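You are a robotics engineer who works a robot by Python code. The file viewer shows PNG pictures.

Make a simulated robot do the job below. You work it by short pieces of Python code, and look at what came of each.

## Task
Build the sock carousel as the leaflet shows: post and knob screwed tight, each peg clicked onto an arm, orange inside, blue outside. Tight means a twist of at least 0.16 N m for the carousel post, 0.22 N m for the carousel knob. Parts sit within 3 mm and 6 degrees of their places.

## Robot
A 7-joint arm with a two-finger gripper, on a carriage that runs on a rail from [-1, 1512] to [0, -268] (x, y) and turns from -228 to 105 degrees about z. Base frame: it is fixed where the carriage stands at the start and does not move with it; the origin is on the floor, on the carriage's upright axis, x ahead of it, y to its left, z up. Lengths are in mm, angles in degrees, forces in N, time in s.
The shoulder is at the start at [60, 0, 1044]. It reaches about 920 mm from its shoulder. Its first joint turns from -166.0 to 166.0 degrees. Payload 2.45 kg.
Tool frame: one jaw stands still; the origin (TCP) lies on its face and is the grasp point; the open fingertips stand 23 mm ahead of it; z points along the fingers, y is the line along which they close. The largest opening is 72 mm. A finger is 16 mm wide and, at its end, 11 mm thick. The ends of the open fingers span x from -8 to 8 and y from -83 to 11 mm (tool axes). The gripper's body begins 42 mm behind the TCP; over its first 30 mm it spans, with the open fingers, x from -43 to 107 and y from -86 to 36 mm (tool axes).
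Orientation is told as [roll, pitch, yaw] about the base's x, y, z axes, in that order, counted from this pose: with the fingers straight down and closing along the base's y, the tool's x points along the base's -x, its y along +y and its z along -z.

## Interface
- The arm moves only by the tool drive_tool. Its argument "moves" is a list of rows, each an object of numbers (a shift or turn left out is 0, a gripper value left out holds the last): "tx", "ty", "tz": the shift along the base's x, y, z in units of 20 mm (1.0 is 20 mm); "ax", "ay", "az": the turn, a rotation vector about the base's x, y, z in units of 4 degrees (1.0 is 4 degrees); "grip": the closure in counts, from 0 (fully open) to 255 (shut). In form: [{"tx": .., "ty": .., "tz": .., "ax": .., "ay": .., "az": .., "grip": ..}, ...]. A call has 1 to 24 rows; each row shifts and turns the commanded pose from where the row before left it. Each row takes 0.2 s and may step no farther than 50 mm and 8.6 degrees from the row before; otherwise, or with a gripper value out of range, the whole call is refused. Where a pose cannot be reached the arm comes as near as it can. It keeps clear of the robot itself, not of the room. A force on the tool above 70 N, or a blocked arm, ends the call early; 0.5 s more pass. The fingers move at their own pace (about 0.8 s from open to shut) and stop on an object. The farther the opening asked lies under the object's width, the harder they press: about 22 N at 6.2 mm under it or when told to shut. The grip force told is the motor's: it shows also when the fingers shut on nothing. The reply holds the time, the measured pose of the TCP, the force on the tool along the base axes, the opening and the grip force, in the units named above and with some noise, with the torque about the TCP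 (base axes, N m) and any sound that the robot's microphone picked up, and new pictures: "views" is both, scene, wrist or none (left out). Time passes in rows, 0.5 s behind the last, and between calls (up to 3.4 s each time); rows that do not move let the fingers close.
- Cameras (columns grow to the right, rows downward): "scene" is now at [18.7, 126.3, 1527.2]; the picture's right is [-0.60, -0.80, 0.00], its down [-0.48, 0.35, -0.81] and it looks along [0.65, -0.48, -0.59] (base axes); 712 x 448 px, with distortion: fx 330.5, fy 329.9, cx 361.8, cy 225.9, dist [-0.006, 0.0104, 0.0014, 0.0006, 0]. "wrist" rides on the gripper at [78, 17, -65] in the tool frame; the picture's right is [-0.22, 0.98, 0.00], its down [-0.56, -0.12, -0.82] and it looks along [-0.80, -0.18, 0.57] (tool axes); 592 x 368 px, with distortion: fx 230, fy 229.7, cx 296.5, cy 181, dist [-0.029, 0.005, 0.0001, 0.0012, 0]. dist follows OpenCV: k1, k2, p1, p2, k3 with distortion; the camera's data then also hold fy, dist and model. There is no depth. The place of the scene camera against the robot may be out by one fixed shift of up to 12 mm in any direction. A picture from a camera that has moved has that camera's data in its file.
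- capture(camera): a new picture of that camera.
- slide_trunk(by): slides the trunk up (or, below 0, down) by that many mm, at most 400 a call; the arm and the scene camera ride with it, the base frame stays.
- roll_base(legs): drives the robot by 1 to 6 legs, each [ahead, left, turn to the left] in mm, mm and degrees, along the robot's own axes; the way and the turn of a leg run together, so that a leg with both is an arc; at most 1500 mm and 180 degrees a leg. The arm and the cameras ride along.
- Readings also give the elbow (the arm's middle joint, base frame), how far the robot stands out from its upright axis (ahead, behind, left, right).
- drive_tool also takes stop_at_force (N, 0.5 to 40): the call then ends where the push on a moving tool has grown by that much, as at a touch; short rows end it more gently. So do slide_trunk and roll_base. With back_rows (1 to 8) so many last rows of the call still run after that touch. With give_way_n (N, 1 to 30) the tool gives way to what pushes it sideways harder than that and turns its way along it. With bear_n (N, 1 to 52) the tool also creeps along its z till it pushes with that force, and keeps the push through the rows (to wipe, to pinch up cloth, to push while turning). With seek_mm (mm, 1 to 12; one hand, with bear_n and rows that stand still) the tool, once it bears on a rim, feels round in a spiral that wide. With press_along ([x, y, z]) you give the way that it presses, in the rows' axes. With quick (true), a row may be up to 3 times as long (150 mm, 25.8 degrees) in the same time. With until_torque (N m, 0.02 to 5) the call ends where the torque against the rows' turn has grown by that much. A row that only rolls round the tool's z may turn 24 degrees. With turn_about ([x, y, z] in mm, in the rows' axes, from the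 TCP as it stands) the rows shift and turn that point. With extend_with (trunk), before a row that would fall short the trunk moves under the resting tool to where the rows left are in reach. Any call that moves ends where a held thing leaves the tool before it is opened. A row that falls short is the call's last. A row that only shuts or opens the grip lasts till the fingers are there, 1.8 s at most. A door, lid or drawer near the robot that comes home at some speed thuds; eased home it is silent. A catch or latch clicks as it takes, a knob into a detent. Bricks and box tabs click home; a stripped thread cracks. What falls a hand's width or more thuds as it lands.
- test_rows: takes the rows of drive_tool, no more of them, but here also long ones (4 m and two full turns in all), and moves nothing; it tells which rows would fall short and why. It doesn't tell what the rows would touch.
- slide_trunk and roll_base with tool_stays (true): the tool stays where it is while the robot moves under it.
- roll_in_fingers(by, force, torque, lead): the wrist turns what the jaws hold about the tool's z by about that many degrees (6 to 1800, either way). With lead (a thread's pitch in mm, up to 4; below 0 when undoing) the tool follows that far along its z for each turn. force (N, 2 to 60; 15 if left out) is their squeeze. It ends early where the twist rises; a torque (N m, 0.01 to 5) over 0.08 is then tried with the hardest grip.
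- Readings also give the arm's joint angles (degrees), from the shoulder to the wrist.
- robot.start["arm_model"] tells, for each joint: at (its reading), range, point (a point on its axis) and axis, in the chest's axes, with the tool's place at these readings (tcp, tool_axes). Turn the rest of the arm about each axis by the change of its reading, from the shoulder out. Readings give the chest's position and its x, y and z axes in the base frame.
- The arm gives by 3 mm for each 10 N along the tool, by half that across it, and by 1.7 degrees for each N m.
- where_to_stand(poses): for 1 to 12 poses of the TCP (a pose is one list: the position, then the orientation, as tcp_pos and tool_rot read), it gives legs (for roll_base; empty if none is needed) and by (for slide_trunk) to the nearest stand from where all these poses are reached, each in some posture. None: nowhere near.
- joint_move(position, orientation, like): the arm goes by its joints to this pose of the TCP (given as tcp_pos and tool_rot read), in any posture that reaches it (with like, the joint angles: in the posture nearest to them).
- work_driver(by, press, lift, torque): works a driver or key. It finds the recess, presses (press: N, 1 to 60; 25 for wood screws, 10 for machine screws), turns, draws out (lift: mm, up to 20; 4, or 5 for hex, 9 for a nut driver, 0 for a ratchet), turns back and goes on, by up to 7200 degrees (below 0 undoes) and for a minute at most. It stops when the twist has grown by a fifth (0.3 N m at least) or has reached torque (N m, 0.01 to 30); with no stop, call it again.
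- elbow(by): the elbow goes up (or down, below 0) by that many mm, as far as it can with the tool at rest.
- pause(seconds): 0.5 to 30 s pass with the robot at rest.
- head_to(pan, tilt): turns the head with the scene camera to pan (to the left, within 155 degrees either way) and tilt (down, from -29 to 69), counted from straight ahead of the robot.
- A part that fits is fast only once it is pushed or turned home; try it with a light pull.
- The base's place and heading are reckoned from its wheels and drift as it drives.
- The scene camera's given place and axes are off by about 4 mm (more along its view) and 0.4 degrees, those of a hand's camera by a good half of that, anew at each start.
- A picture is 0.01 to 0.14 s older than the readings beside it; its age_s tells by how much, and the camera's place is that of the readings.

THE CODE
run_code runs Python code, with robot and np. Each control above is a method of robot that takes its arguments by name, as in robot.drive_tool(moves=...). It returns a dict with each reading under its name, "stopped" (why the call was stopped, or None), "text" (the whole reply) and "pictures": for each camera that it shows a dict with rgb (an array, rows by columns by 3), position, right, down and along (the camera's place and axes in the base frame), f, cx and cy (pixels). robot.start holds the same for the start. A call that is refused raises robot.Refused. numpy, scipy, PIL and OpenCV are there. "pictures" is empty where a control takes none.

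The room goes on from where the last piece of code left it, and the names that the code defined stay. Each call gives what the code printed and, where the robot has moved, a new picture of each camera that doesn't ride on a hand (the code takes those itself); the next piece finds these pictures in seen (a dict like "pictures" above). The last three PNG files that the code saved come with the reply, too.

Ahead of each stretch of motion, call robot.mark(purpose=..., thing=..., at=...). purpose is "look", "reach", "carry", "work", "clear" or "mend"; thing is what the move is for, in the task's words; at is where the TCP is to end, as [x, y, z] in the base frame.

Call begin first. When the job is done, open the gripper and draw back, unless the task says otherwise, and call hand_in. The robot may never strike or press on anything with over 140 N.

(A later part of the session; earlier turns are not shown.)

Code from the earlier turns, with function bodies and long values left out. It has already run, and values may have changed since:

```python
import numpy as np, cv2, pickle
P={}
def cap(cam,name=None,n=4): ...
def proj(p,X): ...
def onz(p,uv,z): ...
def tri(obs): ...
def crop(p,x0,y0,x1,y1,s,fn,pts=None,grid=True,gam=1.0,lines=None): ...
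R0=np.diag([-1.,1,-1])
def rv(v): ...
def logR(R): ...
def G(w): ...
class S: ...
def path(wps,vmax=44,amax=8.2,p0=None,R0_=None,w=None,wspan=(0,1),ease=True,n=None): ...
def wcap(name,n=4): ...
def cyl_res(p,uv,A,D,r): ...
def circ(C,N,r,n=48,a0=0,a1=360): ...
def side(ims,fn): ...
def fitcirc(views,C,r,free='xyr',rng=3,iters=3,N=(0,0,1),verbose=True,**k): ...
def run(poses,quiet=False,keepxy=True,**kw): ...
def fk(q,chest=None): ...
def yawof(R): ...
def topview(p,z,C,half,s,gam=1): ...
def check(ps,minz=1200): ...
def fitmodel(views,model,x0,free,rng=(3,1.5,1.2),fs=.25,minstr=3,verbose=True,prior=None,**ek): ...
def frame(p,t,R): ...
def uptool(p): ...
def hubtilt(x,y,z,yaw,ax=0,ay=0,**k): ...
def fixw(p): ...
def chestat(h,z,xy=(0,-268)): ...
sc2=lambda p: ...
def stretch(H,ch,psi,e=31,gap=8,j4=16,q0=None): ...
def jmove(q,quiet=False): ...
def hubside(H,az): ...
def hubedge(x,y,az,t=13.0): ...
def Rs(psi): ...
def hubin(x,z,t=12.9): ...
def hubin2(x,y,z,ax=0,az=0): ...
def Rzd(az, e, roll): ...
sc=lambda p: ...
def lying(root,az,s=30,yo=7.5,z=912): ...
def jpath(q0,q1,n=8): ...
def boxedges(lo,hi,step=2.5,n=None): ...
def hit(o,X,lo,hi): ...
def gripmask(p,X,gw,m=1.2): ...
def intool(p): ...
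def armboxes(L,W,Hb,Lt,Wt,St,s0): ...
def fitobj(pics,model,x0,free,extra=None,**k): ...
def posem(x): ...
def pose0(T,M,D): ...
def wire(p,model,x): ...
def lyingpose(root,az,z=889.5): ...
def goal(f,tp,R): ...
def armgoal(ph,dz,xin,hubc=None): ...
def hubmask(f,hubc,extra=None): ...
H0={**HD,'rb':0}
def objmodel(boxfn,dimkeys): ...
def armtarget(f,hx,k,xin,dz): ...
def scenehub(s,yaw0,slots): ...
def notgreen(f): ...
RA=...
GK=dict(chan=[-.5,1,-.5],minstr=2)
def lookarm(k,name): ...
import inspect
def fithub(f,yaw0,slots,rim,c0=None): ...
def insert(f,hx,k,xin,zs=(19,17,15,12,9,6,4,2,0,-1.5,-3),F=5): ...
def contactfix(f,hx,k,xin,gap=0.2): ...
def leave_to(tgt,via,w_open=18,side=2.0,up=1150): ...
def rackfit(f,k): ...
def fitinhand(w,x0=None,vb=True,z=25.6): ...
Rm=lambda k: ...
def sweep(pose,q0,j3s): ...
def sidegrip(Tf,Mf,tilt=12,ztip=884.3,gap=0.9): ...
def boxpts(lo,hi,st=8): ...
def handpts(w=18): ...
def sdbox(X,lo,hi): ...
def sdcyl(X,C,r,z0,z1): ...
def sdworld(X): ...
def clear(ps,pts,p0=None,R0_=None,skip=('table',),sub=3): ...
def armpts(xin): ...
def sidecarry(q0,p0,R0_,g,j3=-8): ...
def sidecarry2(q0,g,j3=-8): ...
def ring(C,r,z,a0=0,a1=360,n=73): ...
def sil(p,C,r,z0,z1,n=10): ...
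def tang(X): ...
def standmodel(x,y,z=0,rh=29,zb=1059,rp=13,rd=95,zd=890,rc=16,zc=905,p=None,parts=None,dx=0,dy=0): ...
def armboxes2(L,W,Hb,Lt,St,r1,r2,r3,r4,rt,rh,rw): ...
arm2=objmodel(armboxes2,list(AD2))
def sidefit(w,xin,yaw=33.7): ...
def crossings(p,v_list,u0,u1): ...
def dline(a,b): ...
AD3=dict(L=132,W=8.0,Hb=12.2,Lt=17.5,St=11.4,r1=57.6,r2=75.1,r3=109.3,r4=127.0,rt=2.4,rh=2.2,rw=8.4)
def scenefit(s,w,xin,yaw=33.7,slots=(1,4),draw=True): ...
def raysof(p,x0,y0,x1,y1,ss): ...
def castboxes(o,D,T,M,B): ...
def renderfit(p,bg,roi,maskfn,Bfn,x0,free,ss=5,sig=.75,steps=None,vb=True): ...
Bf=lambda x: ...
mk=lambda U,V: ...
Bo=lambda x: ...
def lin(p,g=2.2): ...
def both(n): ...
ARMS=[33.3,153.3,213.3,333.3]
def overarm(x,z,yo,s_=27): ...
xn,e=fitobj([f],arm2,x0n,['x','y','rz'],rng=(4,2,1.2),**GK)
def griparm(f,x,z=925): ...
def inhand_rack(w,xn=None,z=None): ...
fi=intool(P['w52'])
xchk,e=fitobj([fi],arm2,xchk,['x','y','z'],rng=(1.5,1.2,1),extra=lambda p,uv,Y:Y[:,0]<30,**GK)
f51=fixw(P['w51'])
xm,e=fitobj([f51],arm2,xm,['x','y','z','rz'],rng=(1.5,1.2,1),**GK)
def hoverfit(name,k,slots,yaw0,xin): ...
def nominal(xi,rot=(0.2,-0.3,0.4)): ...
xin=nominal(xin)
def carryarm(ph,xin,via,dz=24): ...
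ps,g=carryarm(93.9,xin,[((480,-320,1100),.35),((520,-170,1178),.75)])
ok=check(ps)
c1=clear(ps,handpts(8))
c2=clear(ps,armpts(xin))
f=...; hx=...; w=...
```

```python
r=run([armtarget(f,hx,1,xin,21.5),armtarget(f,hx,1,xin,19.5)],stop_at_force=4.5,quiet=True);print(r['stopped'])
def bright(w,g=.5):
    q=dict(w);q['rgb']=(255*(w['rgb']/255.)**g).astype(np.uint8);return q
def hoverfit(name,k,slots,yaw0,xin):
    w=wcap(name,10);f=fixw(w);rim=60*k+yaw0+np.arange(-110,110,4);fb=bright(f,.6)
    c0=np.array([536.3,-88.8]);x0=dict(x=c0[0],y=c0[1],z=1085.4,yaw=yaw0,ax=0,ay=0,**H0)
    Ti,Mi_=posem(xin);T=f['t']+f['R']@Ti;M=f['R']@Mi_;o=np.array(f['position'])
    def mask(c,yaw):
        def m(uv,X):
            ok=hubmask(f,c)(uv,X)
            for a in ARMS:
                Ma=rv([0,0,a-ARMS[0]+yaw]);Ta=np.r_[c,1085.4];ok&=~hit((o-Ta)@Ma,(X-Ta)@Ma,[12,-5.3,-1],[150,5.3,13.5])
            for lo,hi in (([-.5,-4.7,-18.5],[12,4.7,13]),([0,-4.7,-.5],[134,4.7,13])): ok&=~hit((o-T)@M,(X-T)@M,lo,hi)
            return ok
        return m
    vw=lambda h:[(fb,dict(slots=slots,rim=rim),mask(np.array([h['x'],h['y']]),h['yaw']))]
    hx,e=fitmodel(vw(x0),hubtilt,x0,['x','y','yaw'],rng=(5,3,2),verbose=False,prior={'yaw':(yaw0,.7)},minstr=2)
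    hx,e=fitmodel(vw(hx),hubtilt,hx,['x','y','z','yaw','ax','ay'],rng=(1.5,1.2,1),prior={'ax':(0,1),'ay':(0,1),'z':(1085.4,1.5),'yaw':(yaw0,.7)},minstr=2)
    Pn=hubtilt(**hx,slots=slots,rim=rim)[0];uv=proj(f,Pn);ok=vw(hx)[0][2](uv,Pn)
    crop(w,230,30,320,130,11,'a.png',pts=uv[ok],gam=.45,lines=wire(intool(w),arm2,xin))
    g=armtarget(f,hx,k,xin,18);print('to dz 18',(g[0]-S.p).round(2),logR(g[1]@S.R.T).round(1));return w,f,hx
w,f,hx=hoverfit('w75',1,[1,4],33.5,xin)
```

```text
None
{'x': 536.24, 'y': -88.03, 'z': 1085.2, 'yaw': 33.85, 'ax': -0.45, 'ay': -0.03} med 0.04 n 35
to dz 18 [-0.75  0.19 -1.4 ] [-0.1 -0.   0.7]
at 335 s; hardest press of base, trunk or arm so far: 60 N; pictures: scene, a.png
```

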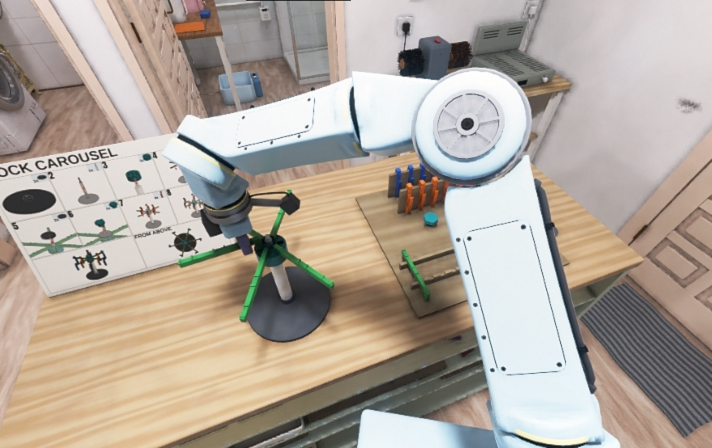

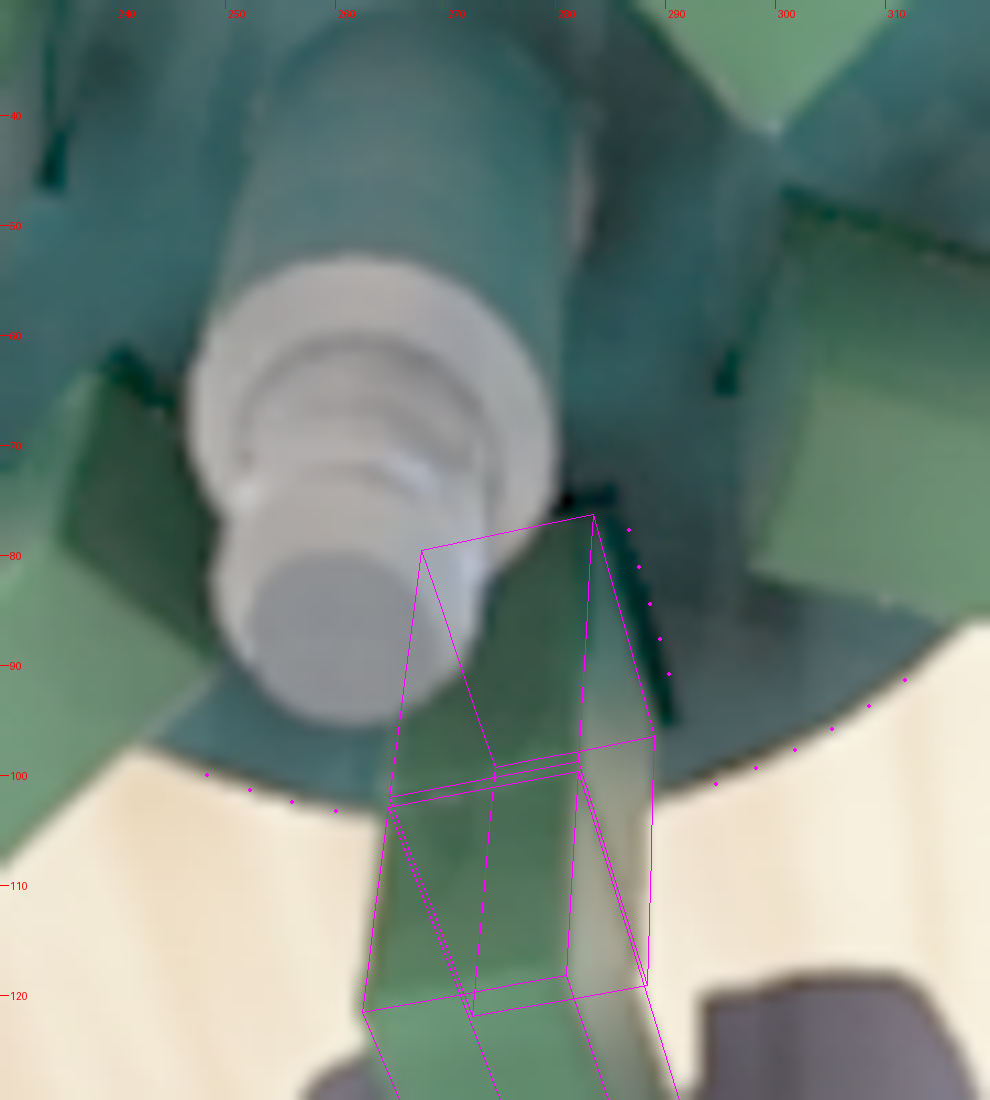

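```python
hx['y']-=0.25
r,dz=insert(f,hx,1,xin,zs=(19,17.5,16,14,11,8,5,3,1,-1,-2.5,-3.5),F=5)
w=wcap('w76',8);crop(w,220,30,330,150,9,'a.png',gam=.5)
```

```text
clock 337.8 | tcp_po [530.5, -49.9, 1101.7] | tool_r [0.1, 0.1, 94.1] | force [0.4, 2.4, 0.5] | torque [0.08, -0.01, 0.05] | grip_w 7.8 | grip_f 21.9 | joint  [-18.8, 46.4, 62.9, 91.8, -67.1, 82.4, -56.0]
   > joints allow a turn about the tool's z of: [360.0, -120.0]
   > hardest press of base, trunk or arm so far: 60 N
   > stops so far: 1
   > stopped in row 11: the force on the tool changed by as much as was asked; the commanded pose now lies on the row's line, as far along as the tool got
   err [-0.52  0.78  0.  ] [ 0.24 -0.05 -0.24]
dz at stop 2.057756338505669
at 338 s; hardest press of base, trunk or arm so far: 60 N; pictures: scene, a.png
```

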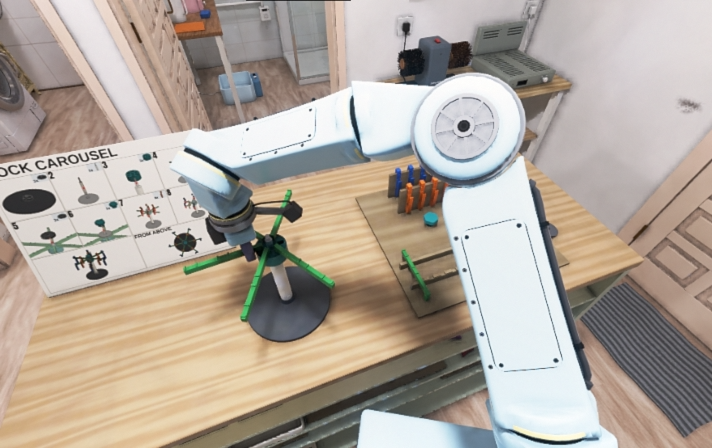

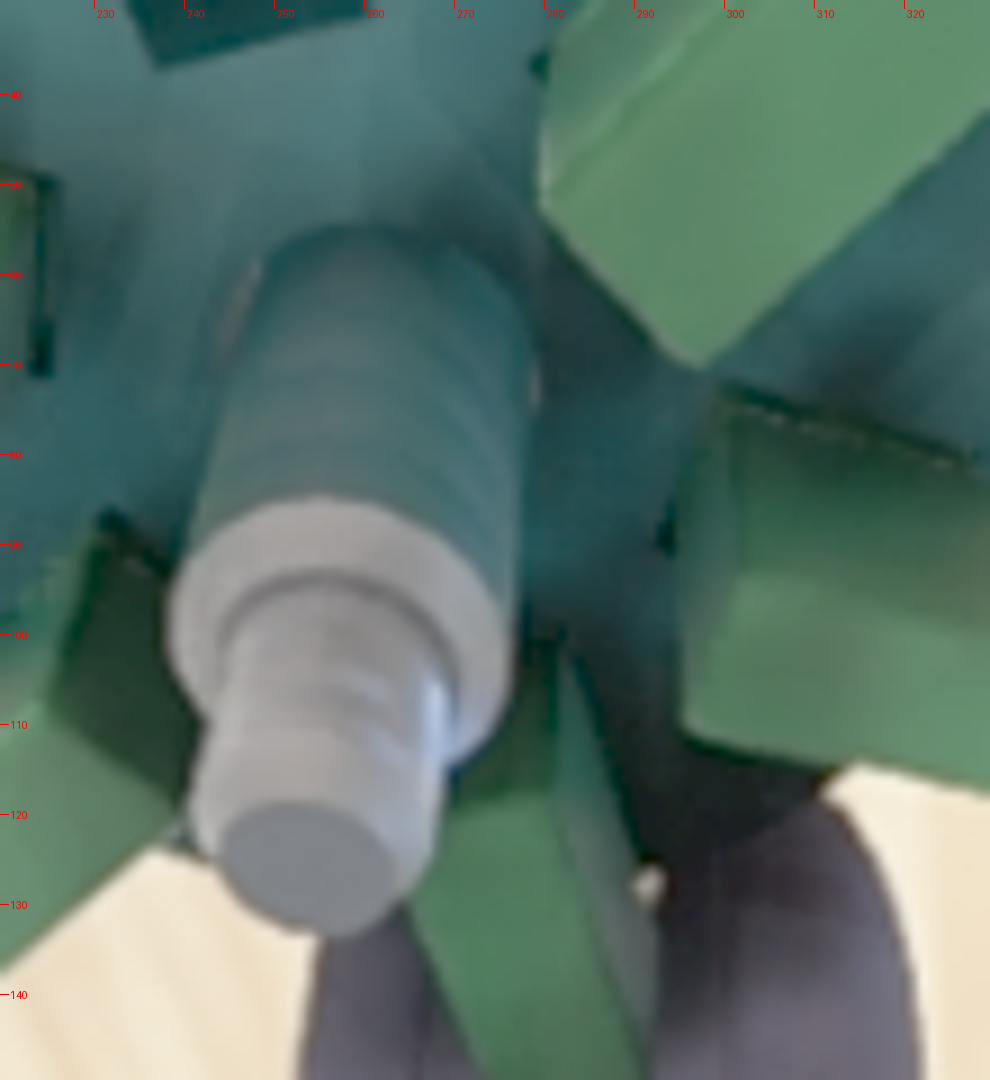

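```python
RA[0].update(x=422.3,y=-382.3)
tgt=overarm(RA[0],960,4.9)
ps=leave_to(tgt,[((515,-160,1165),.3),((470,-335,1070),.8)],w_open=17,up=1152)
ARMS=[33.5,93.5,153.5,213.5,333.5]
ok=check(ps);c1=clear(ps[4:],handpts(17),*ps[3][:2])
if ok and c1>5:
    robot.mark(purpose='clear',thing='carousel arm',at=[float(v) for v in ps[3][0]])
    r=run(ps[:1],quiet=True)
    robot.mark(purpose='reach',thing='carousel arm',at=[float(v) for v in tgt[0]-[0,0,35]])
    r=run(ps[1:]);w=wcap('w77');f=fixw(w)
    x0n=dict(xn);xl,e=fitobj([f],arm2,x0n,['x','y'],rng=(5,3,2,1.2),**GK)
    crop(w,200,0,420,220,5,'a.png',lines=wire(f,arm2,xl),gam=.8);s=cap('scene','s77',8);crop(s,170,170,350,330,6,'b.png')
```

```text
rows 17 end q [ 14.  38.  39. 126. -58.  37.  24.] | margins [144.  72.  81.  21.  97.  75. 113.] | min|j6| 37.0 | elbow z 1372.0 | err 0.0
clear {'spindle': (20.5, 0), 'arm33': (34.2, 0), 'arm93': (34.3, 0), 'arm153': (34.5, 0), 'arm213': (38.6, 0), 'arm333': (37.8, 0)}
clock 342.2 | tcp_po [448.2, -376.6, 961.4] | tool_r [0.2, 0.1, 0.0] | force [-0.1, 0.4, 1.5] | torque [0.01, -0.01, 0.02] | grip_w 16.7 | grip_f 0.0 | joint  [13.3, 38.1, 39.0, 125.9, -56.5, 36.8, 23.4]
   > joints allow a turn about the tool's z of: [330.0, -200.0]
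   > hardest press of base, trunk or arm so far: 60 N
   > stops so far: 1
   err [-1.1  0.8  1.4] [ 0.2  0.1 -0. ]
{'x': 420.65, 'y': -382.99} med 0.11 n 55
at 342 s; hardest press of base, trunk or arm so far: 60 N; pictures: scene, a.png, b.png
```

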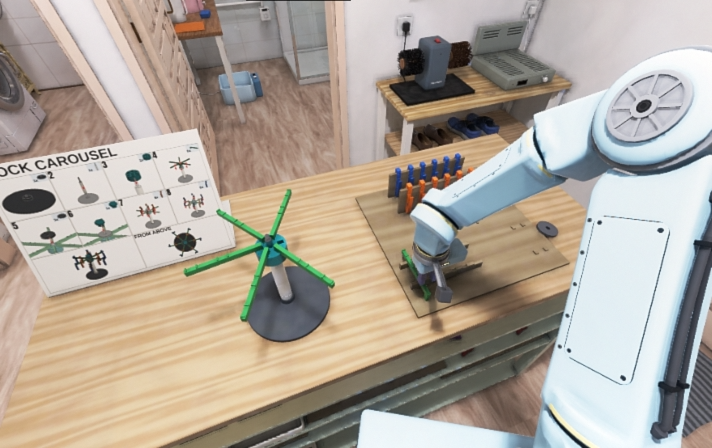

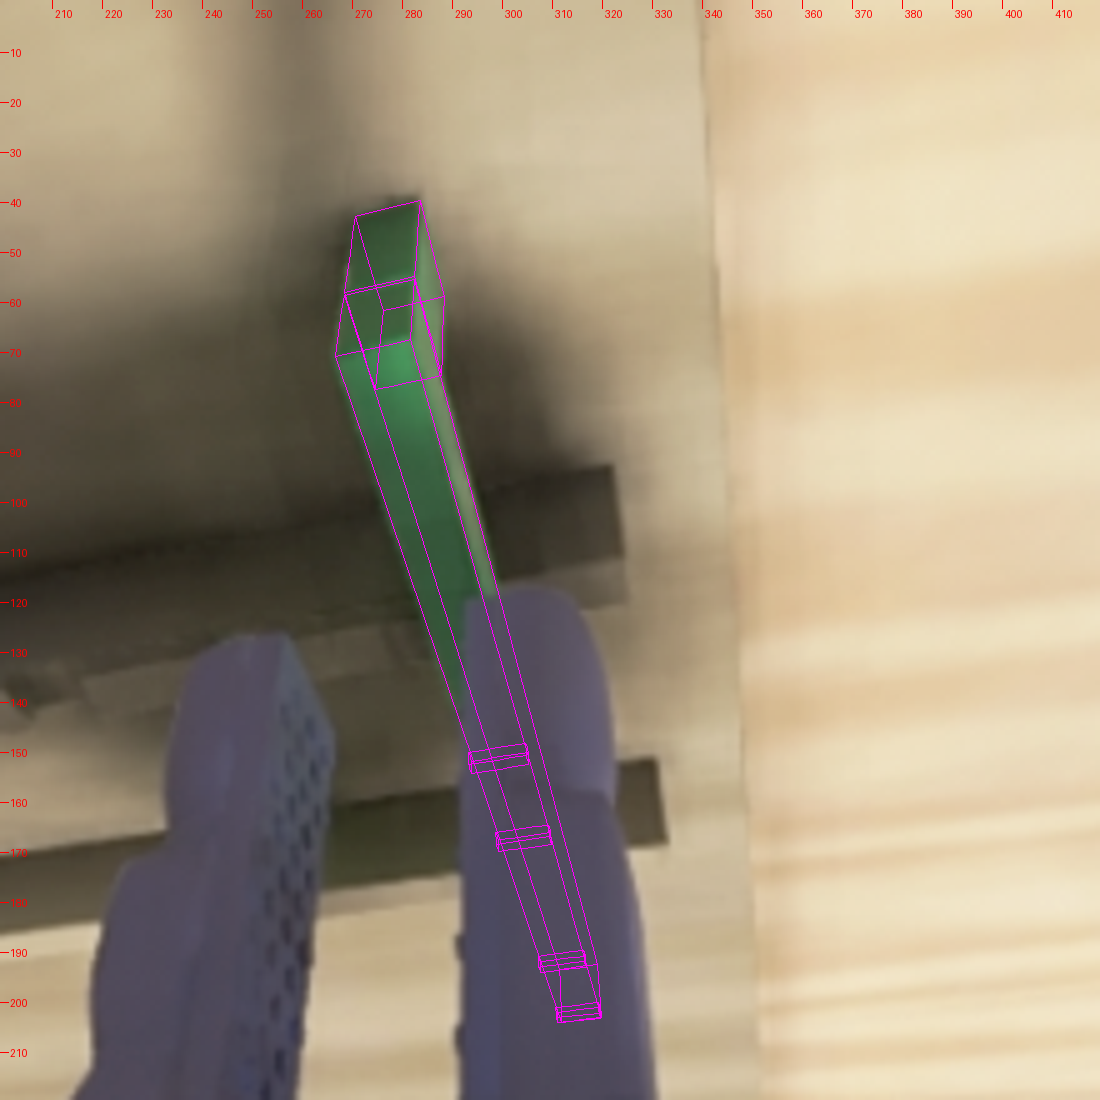

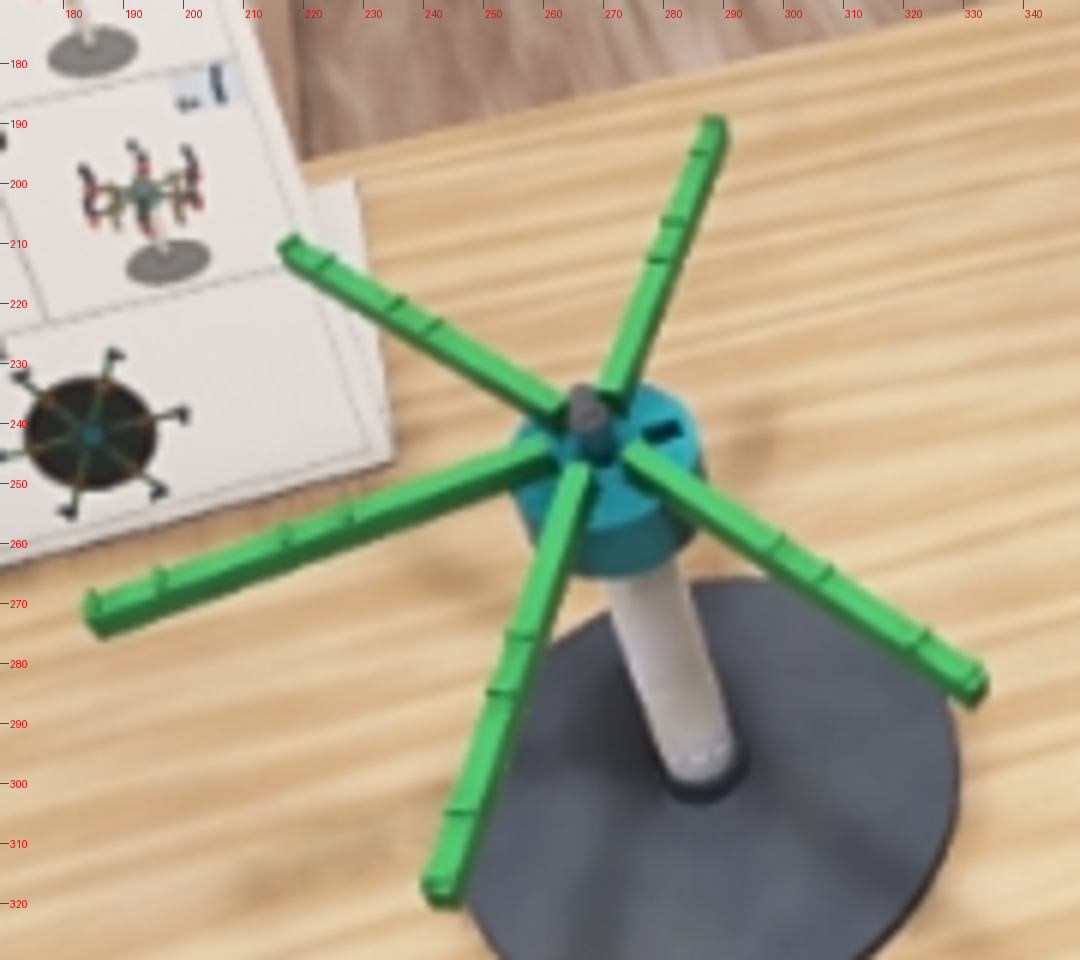

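```python
def zfree(w):
    fi=intool(w);xi,e=fitobj([fi],arm2,pose0([26,-3,15],rv([.2,-.3,.4])@R0,AD3),['x','y'],rng=(4,3,2),verbose=False,extra=lambda p,uv,Y:Y[:,0]<30,**GK)
    xi,e=fitobj([fi],arm2,xi,['x','y','z'],rng=(1.5,1.2,1),extra=lambda p,uv,Y:Y[:,0]<30,**GK);return xi['z']
if griparm(f,xl):
    w=wcap('w78',8);w0=P['w73']
    ds=[w['cmd'][0][2]-w0['cmd'][0][2],w['tcp'][0][2]-w0['tcp'][0][2],fixw(w)['t'][2]-fixw(w0)['t'][2],fk(w['q'])[0][2]-fk(w0['q'])[0][2],zfree(w)-zfree(w0)];print(np.round(ds,2))
    xin=nominal(inhand_rack(w,None,15+float(np.median(ds))))
    ps,g=carryarm(273.5,xin,[((475,-330,1070),.3),((515,-220,1150),.75)])
    ok=check(ps);c1=clear(ps,handpts(8));c2=clear(ps,armpts(xin));print(g[0])
    if ok and c1>3 and c2>3:
        robot.mark(purpose='carry',thing='carousel arm',at=[float(v) for v in g[0]-[0,0,24]])
        r=run(ps)
        if not r['stopped']: w,f,hx=hoverfit('w79',4,[4],33.5,xin);s=cap('scene','s79',8);crop(s,235,195,335,285,10,'b.png',gam=.8)
```

```text
clock 344.9 | tcp_po [450.6, -375.2, 923.9] | tool_r [-0.3, 0.0, 0.1] | force [-0.2, -0.3, -0.6] | torque [-0.01, -0.01, -0.03] | grip_w 8.1 | grip_f 22.0 | joint  [8.2, 41.7, 32.7, 126.2, -61.4, 31.0, 30.8]
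   > mean force: [-0.04, 0.22, -0.09]
   > joints allow a turn about the tool's z of: [330.0, -210.0]
   > hardest press of base, trunk or arm so far: 60 N
   > stops so far: 1
   err [0.67 1.17 0.21] [-0.1   0.24  0.06]
{'x': 28.65, 'y': -2.49, 'z': 12.58} med 0.05 n 37
{'x': 26.71, 'y': -2.69, 'z': 13.21} med 0.09 n 39
[-1.58  0.1   0.07  0.25 -0.63]
{'x': 27.13, 'y': -3.21, 'rx': -0.89, 'ry': 0.04, 'rz': 0.48} med 0.03 n 36
z in hand 15.065109791793134
rows 16 end q [-24.  31.  34.  95. -39.  70. 102.] | margins [140.  78. 102.  21. 104.  87.  70.] | min|j6| 33.0 | elbow z 1394.0 | err 0.0
clear {'hub': (14.9, 15), 'spindle': (26.6, 15), 'post': (44.6, 15), 'arm33': (35.5, 15), 'arm153': (35.7, 15), 'arm213': (14.6, 15), 'arm333': (16.3, 15)}
clear {'hub': (4.5, 15), 'spindle': (7.3, 14), 'post': (30.5, 15), 'arm33': (19.1, 15), 'arm93': (26.3, 15), 'arm153': (18.6, 15), 'arm213': (5.8, 15), 'arm333': (6.7, 15)}
[ 541.29 -128.69 1123.46]
clock 348.6 | tcp_po [541.2, -129.9, 1123.0] | tool_r [0.5, 0.2, -86.3] | force [-0.3, -0.7, 0.3] | torque [0.02, -0.06, -0.01] | grip_w 8.1 | grip_f 21.9 | joint  [-24.1, 30.7, 33.8, 95.4, -38.5, 69.8, 102.2]
   > joints allow a turn about the tool's z of: [200.0, -290.0]
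   > hardest press of base, trunk or arm so far: 60 N
   > stops so far: 1
   err [-0.09 -1.21 -0.46] [-0.08 -0.3  -0.2 ]
{'x': 537.85, 'y': -88.69, 'z': 1085.3, 'yaw': 34.02, 'ax': 0.23, 'ay': 0.31} med 0.02 n 35
to dz 18 [ 2.39  2.12 -4.31] [-0.   0.1  0.7]
at 349 s; hardest press of base, trunk or arm so far: 60 N; pictures: scene, a.png, b.png
```

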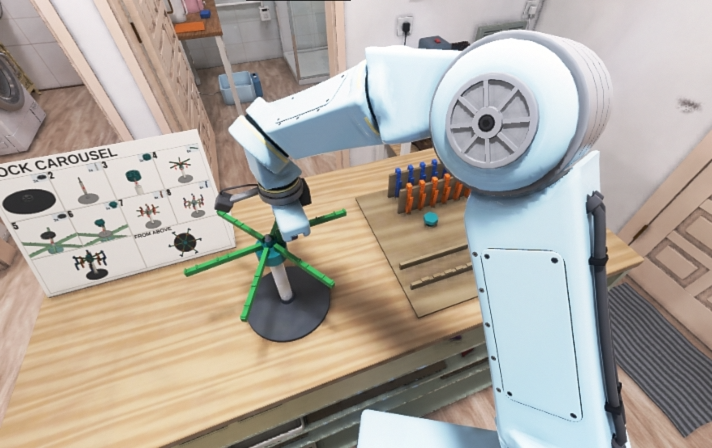

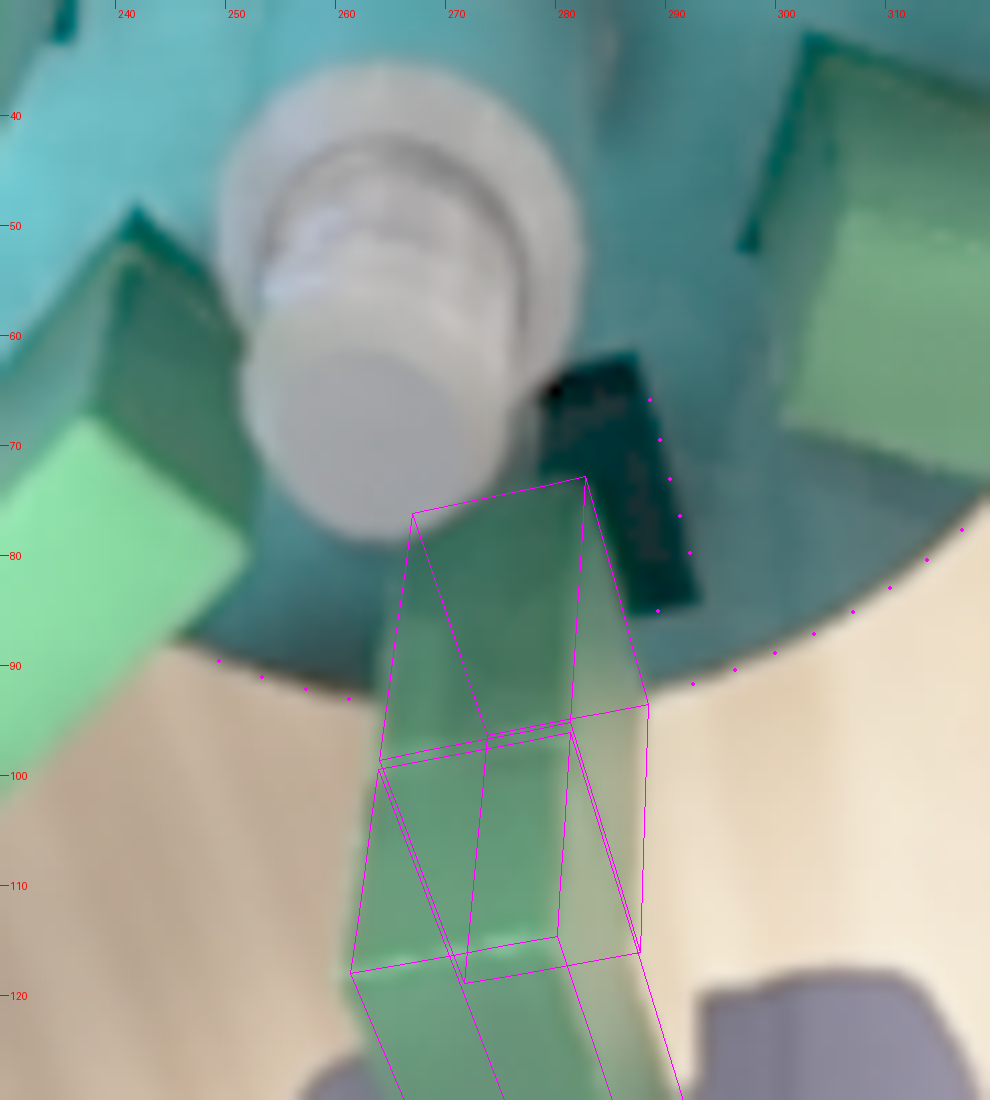

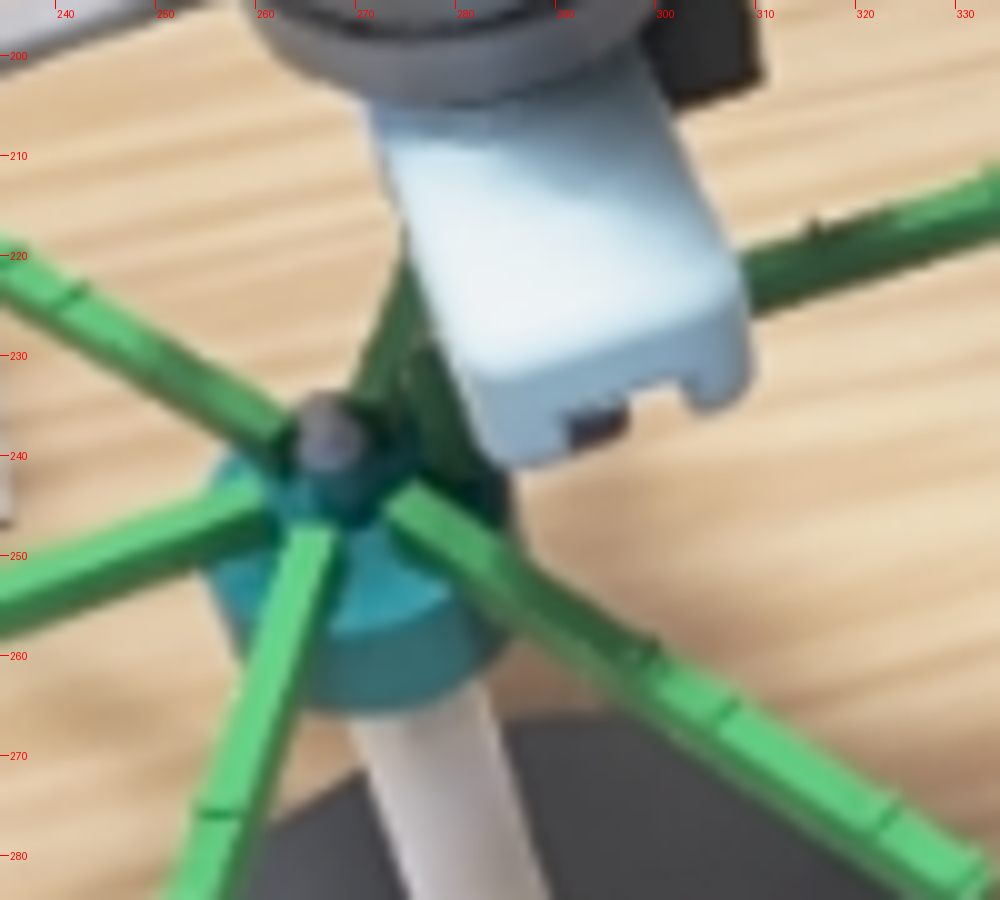

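```python
r=run([armtarget(f,hx,4,xin,21.5),armtarget(f,hx,4,xin,19.7)],stop_at_force=4.5,quiet=True);print(r['stopped'])
w,f,hx=hoverfit('w80',4,[4],33.9,xin)
```

```text
None
{'x': 536.69, 'y': -88.44, 'z': 1085.38, 'yaw': 33.9, 'ax': -0.03, 'ay': 0.26} med 0.02 n 26
to dz 18 [-0.54 -0.96 -1.51] [-0.  -0.5 -0.5]
at 349 s; hardest press of base, trunk or arm so far: 60 N; pictures: scene, a.png
```

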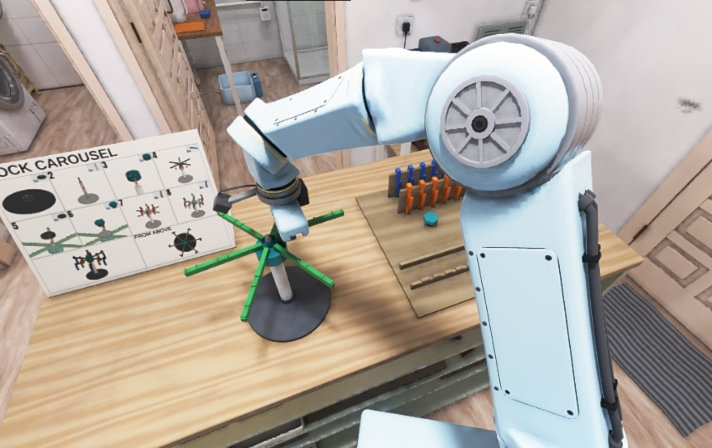

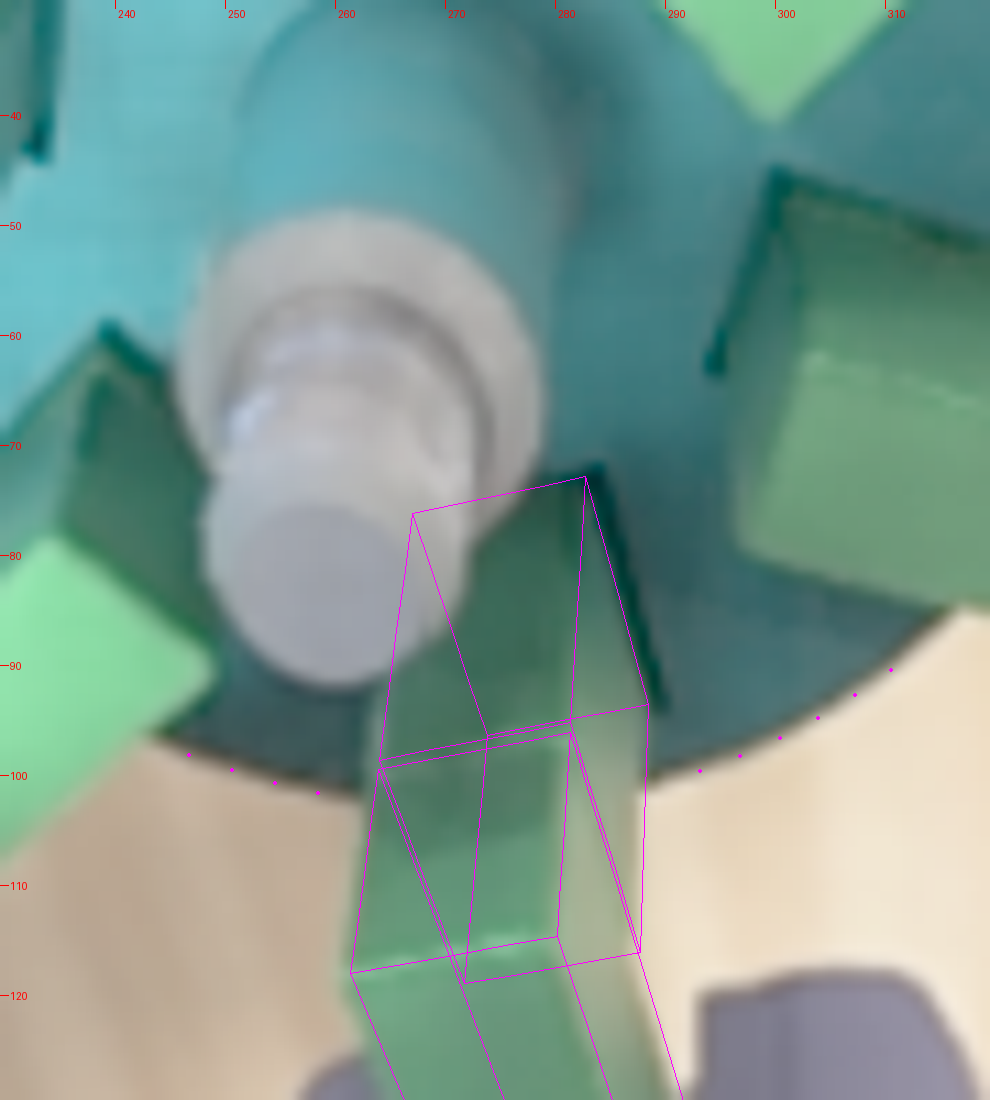

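```python
p=S.p+[0.15,-0.7,0];z0=p[2]-19.5
r=run([(np.r_[p[:2],z0+dz],S.R) for dz in (19,17.5,16,14,11,8,5,3,1,-1,-2.5,-3.5)],stop_at_force=5);print(S.p[2]-z0)
w=wcap('w81',8);crop(w,220,30,330,150,9,'a.png',gam=.5)
```

```text
clock 352.3 | tcp_po [544.3, -127.6, 1101.2] | tool_r [0.0, 0.4, -85.3] | force [0.0, -1.1, 0.0] | torque [0.01, 0.0, 0.01] | grip_w 8.1 | grip_f 22.0 | joint  [-24.0, 33.2, 34.4, 95.8, -39.6, 67.7, 103.4]
   > joints allow a turn about the tool's z of: [200.0, -290.0]
   > hardest press of base, trunk or arm so far: 60 N
   > stops so far: 1
   > stopped in row 12: the force on the tool changed by as much as was asked; the commanded pose now lies on the row's line, as far along as the tool got
   err [ 0.47 -0.33  0.  ] [0.11 0.09 0.07]
-0.15316066860509636
at 352 s; hardest press of base, trunk or arm so far: 60 N; pictures: scene, a.png
```

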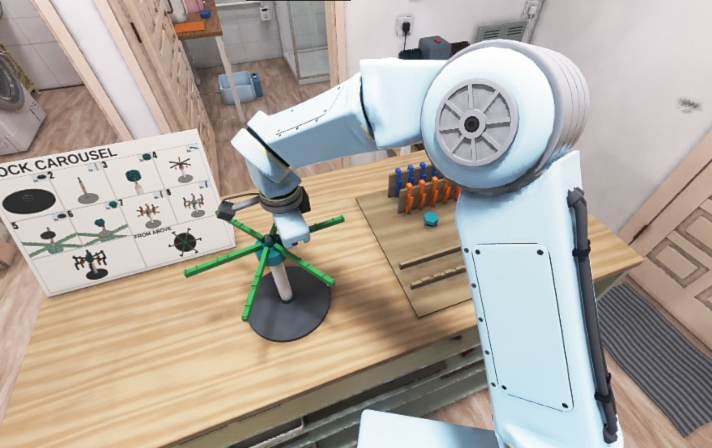

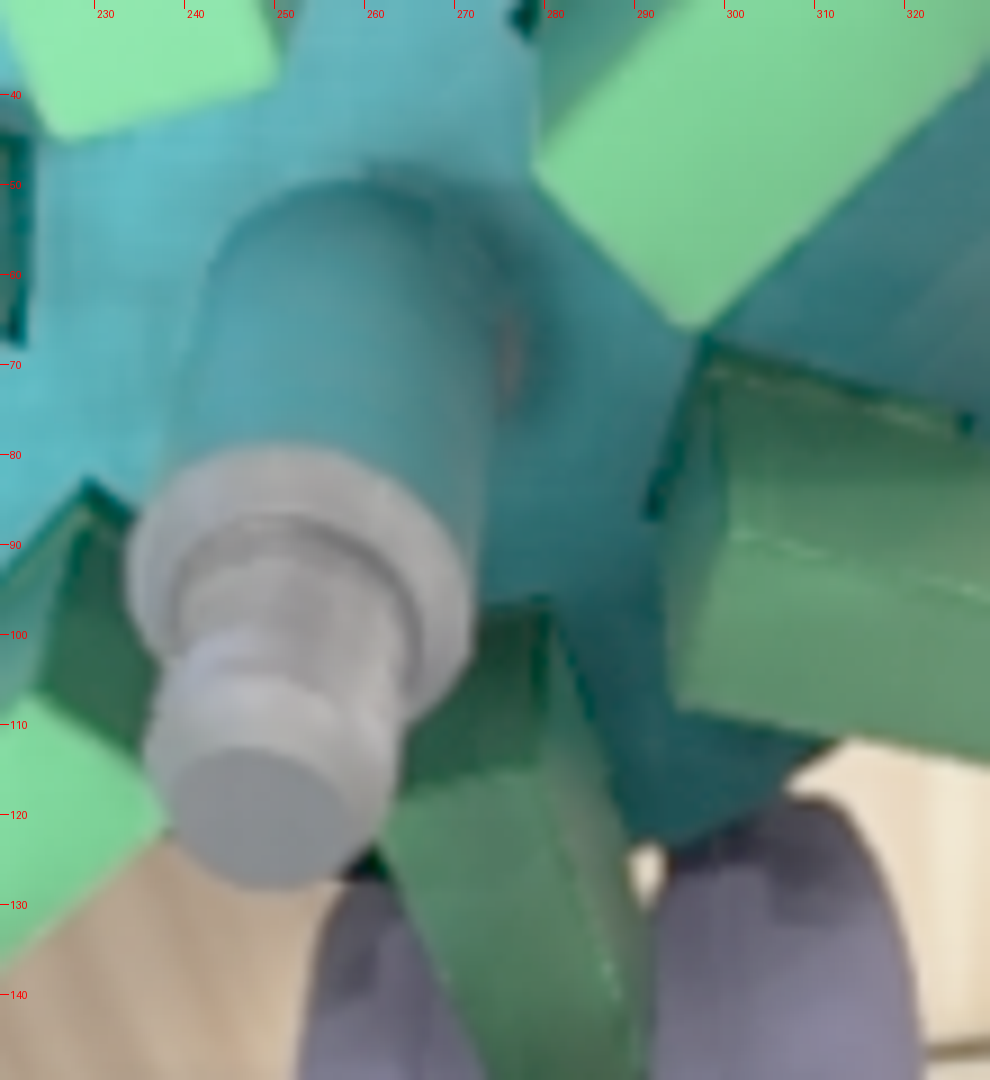

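```python
s=P['s77'];q=sc(s)
a=crop(s,525,210,570,250,14,None,gam=.8);b=crop(s,410,200,455,240,14,None,gam=.8);side([a,b],'a.png')
a=crop(P['w50'],5,160,95,220,8,None,gam=.8);b=crop(P['w58'],90,40,150,100,8,None,gam=.8);side([a,b],'b.png')
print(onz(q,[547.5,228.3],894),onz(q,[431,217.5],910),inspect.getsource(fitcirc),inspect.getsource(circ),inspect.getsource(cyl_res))
crop(P['w58'],440,230,592,300,8,'c.png')
print(list(P))
```

```text
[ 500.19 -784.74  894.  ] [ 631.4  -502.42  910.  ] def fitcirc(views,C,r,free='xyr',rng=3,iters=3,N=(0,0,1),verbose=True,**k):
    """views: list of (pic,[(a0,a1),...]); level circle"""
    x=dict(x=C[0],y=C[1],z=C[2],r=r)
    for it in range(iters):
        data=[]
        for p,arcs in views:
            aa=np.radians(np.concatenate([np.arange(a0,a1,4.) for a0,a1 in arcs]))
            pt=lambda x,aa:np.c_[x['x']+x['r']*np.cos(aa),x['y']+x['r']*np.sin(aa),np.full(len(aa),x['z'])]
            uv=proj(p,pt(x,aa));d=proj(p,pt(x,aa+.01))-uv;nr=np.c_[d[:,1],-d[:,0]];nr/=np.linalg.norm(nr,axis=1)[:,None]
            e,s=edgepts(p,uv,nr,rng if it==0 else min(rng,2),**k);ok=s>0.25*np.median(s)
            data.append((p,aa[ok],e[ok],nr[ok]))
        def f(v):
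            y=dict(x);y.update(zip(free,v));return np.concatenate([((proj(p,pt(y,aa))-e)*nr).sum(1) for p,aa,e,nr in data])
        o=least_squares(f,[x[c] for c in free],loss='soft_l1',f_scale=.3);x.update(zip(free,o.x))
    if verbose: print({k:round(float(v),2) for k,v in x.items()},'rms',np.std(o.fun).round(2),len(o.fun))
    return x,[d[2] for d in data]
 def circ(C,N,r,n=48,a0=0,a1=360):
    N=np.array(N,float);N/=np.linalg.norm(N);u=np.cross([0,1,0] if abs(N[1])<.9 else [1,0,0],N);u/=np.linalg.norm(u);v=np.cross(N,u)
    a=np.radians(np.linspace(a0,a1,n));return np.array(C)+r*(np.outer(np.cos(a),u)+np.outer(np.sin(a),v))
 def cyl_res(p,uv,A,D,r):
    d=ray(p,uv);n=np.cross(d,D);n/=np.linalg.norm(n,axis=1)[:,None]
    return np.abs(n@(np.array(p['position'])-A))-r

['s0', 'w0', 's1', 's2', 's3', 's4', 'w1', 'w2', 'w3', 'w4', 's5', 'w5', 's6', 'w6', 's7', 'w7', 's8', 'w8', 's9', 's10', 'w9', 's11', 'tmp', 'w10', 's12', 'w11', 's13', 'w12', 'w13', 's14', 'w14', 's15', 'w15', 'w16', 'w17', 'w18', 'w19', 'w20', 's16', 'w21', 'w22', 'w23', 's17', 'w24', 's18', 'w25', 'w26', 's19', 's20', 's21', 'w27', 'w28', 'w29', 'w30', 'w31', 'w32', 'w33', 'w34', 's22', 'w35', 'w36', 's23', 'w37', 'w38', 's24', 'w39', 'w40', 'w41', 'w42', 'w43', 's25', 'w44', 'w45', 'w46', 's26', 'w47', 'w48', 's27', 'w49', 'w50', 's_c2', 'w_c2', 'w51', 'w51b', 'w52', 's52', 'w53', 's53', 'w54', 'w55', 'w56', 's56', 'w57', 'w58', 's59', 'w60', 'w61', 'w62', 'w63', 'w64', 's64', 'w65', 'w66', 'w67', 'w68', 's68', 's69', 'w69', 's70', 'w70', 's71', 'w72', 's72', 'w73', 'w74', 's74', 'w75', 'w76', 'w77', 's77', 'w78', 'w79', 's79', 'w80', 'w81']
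at 352 s; hardest press of base, trunk or arm so far: 60 N; pictures: a.png, b.png, c.png
```

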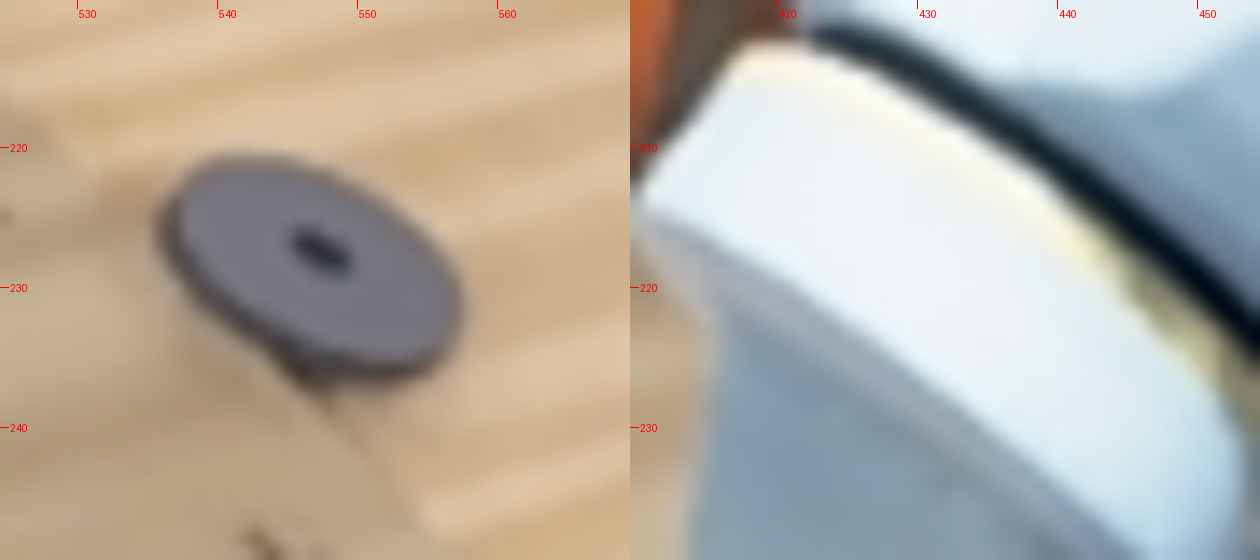

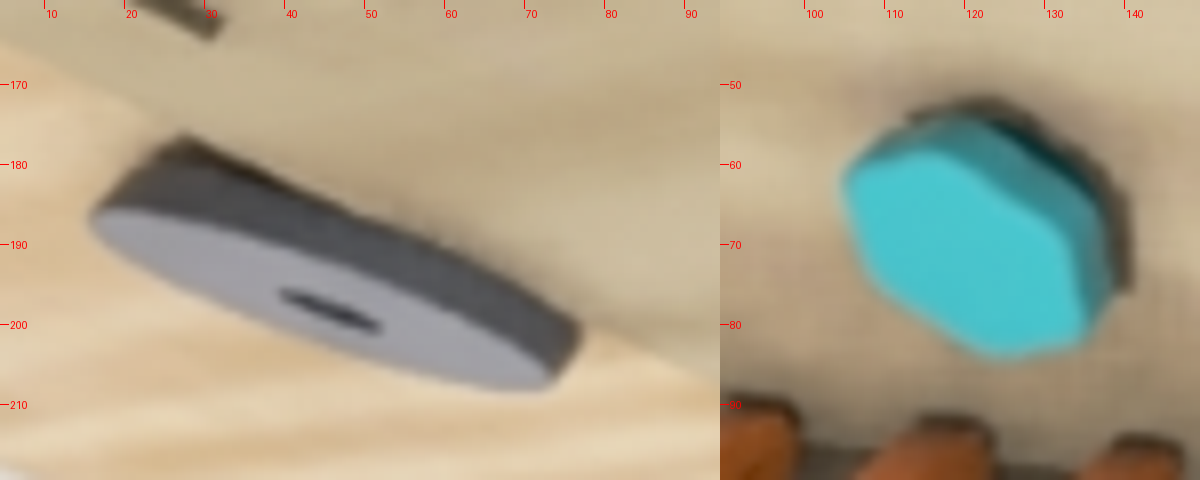

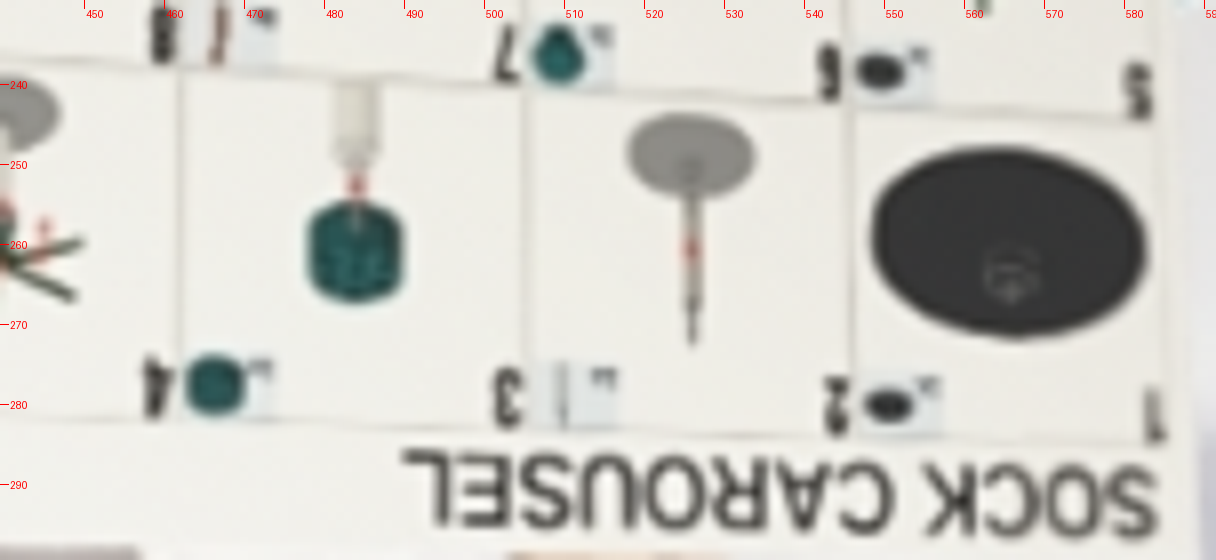

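```python
def washmodel(x,y,z,ax,ay,r=28.5,rh=6.3,th=6,p=None,hole=True,low=True,M0=np.eye(3)):
    M=rv([ax,ay,0])@M0;T=np.array([x,y,z]);o=(np.array(p['position'])-T)@M;a=np.degrees(np.arctan2(o[1],o[0]))
    Xs=[ring([0,0],r,0,a,a+354,60)]
    if hole: Xs.append(ring([0,0],rh,0,a,a+340,18))
    if low: Xs.append(ring([0,0],r,-th,a-70,a+70,24))
    return np.vstack(Xs)@M.T+T,np.vstack([tang(X) for X in Xs])@M.T
x0=dict(x=500.5,y=-785,z=892.5,ax=5,ay=0,r=28.5,rh=6.3,th=6)
vs=[]
for nm in ('w50','w_c2','w56','w51','w72'):
    ff=fixw(P[nm]);uv=proj(ff,[500,-785,893])[0];print(nm,uv.round(0))
for nm in ('s77','s72','s59'):
    qq=sc(P[nm]);xw,e=fitmodel([(qq,dict(p=qq,low=False),None)],washmodel,x0,['x','y','ax','ay','r'],rng=(2,1.5,1))
ff=fixw(P['w50']);print(tri([qq,ff],[[547.3,227.3],[45.7,198.3]]) if False else '')
xw,e=fitmodel([(qq,dict(p=qq,low=False),None),(ff,dict(p=ff),None)],washmodel,xw,['x','y','z','ax','ay','r','rh','th'],rng=(4,3,2,1.2))
a=crop(P['s59'],525,210,570,250,14,None,gam=.8,pts=proj(qq,washmodel(**xw,p=qq)[0]));b=crop(P['w50'],5,160,95,220,8,None,gam=.8,pts=proj(ff,washmodel(**xw,p=ff)[0]));side([a,b],'a.png')
print('tray edge',onz(qq,[546.5,237.5],888),onz(qq,[555,247],888),onz(qq,[529,220],888))
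```

```text
w50 [ 42. 196.]
w_c2 [ 42. 196.]
w56 [  6. 190.]
w51 [ 29. 214.]
w72 [-11. 191.]
{'x': 500.67, 'y': -783.43, 'ax': 2.91, 'ay': -4.54, 'r': 28.43} med 0.11 n 75
{'x': 500.51, 'y': -783.47, 'ax': 2.77, 'ay': -4.87, 'r': 28.46} med 0.11 n 74
{'x': 501.09, 'y': -782.72, 'ax': 2.7, 'ay': -4.11, 'r': 28.53} med 0.11 n 75

{'x': 503.59, 'y': -785.66, 'z': 889.58, 'ax': 1.62, 'ay': -2.12, 'r': 28.83, 'rh': 8.87, 'th': 0.31} med 0.24 n 170
tray edge [ 478.57 -763.13  888.  ] [ 445.41 -761.22  888.  ] [ 546.02 -762.12  888.  ]
at 352 s; hardest press of base, trunk or arm so far: 60 N; pictures: a.png
```

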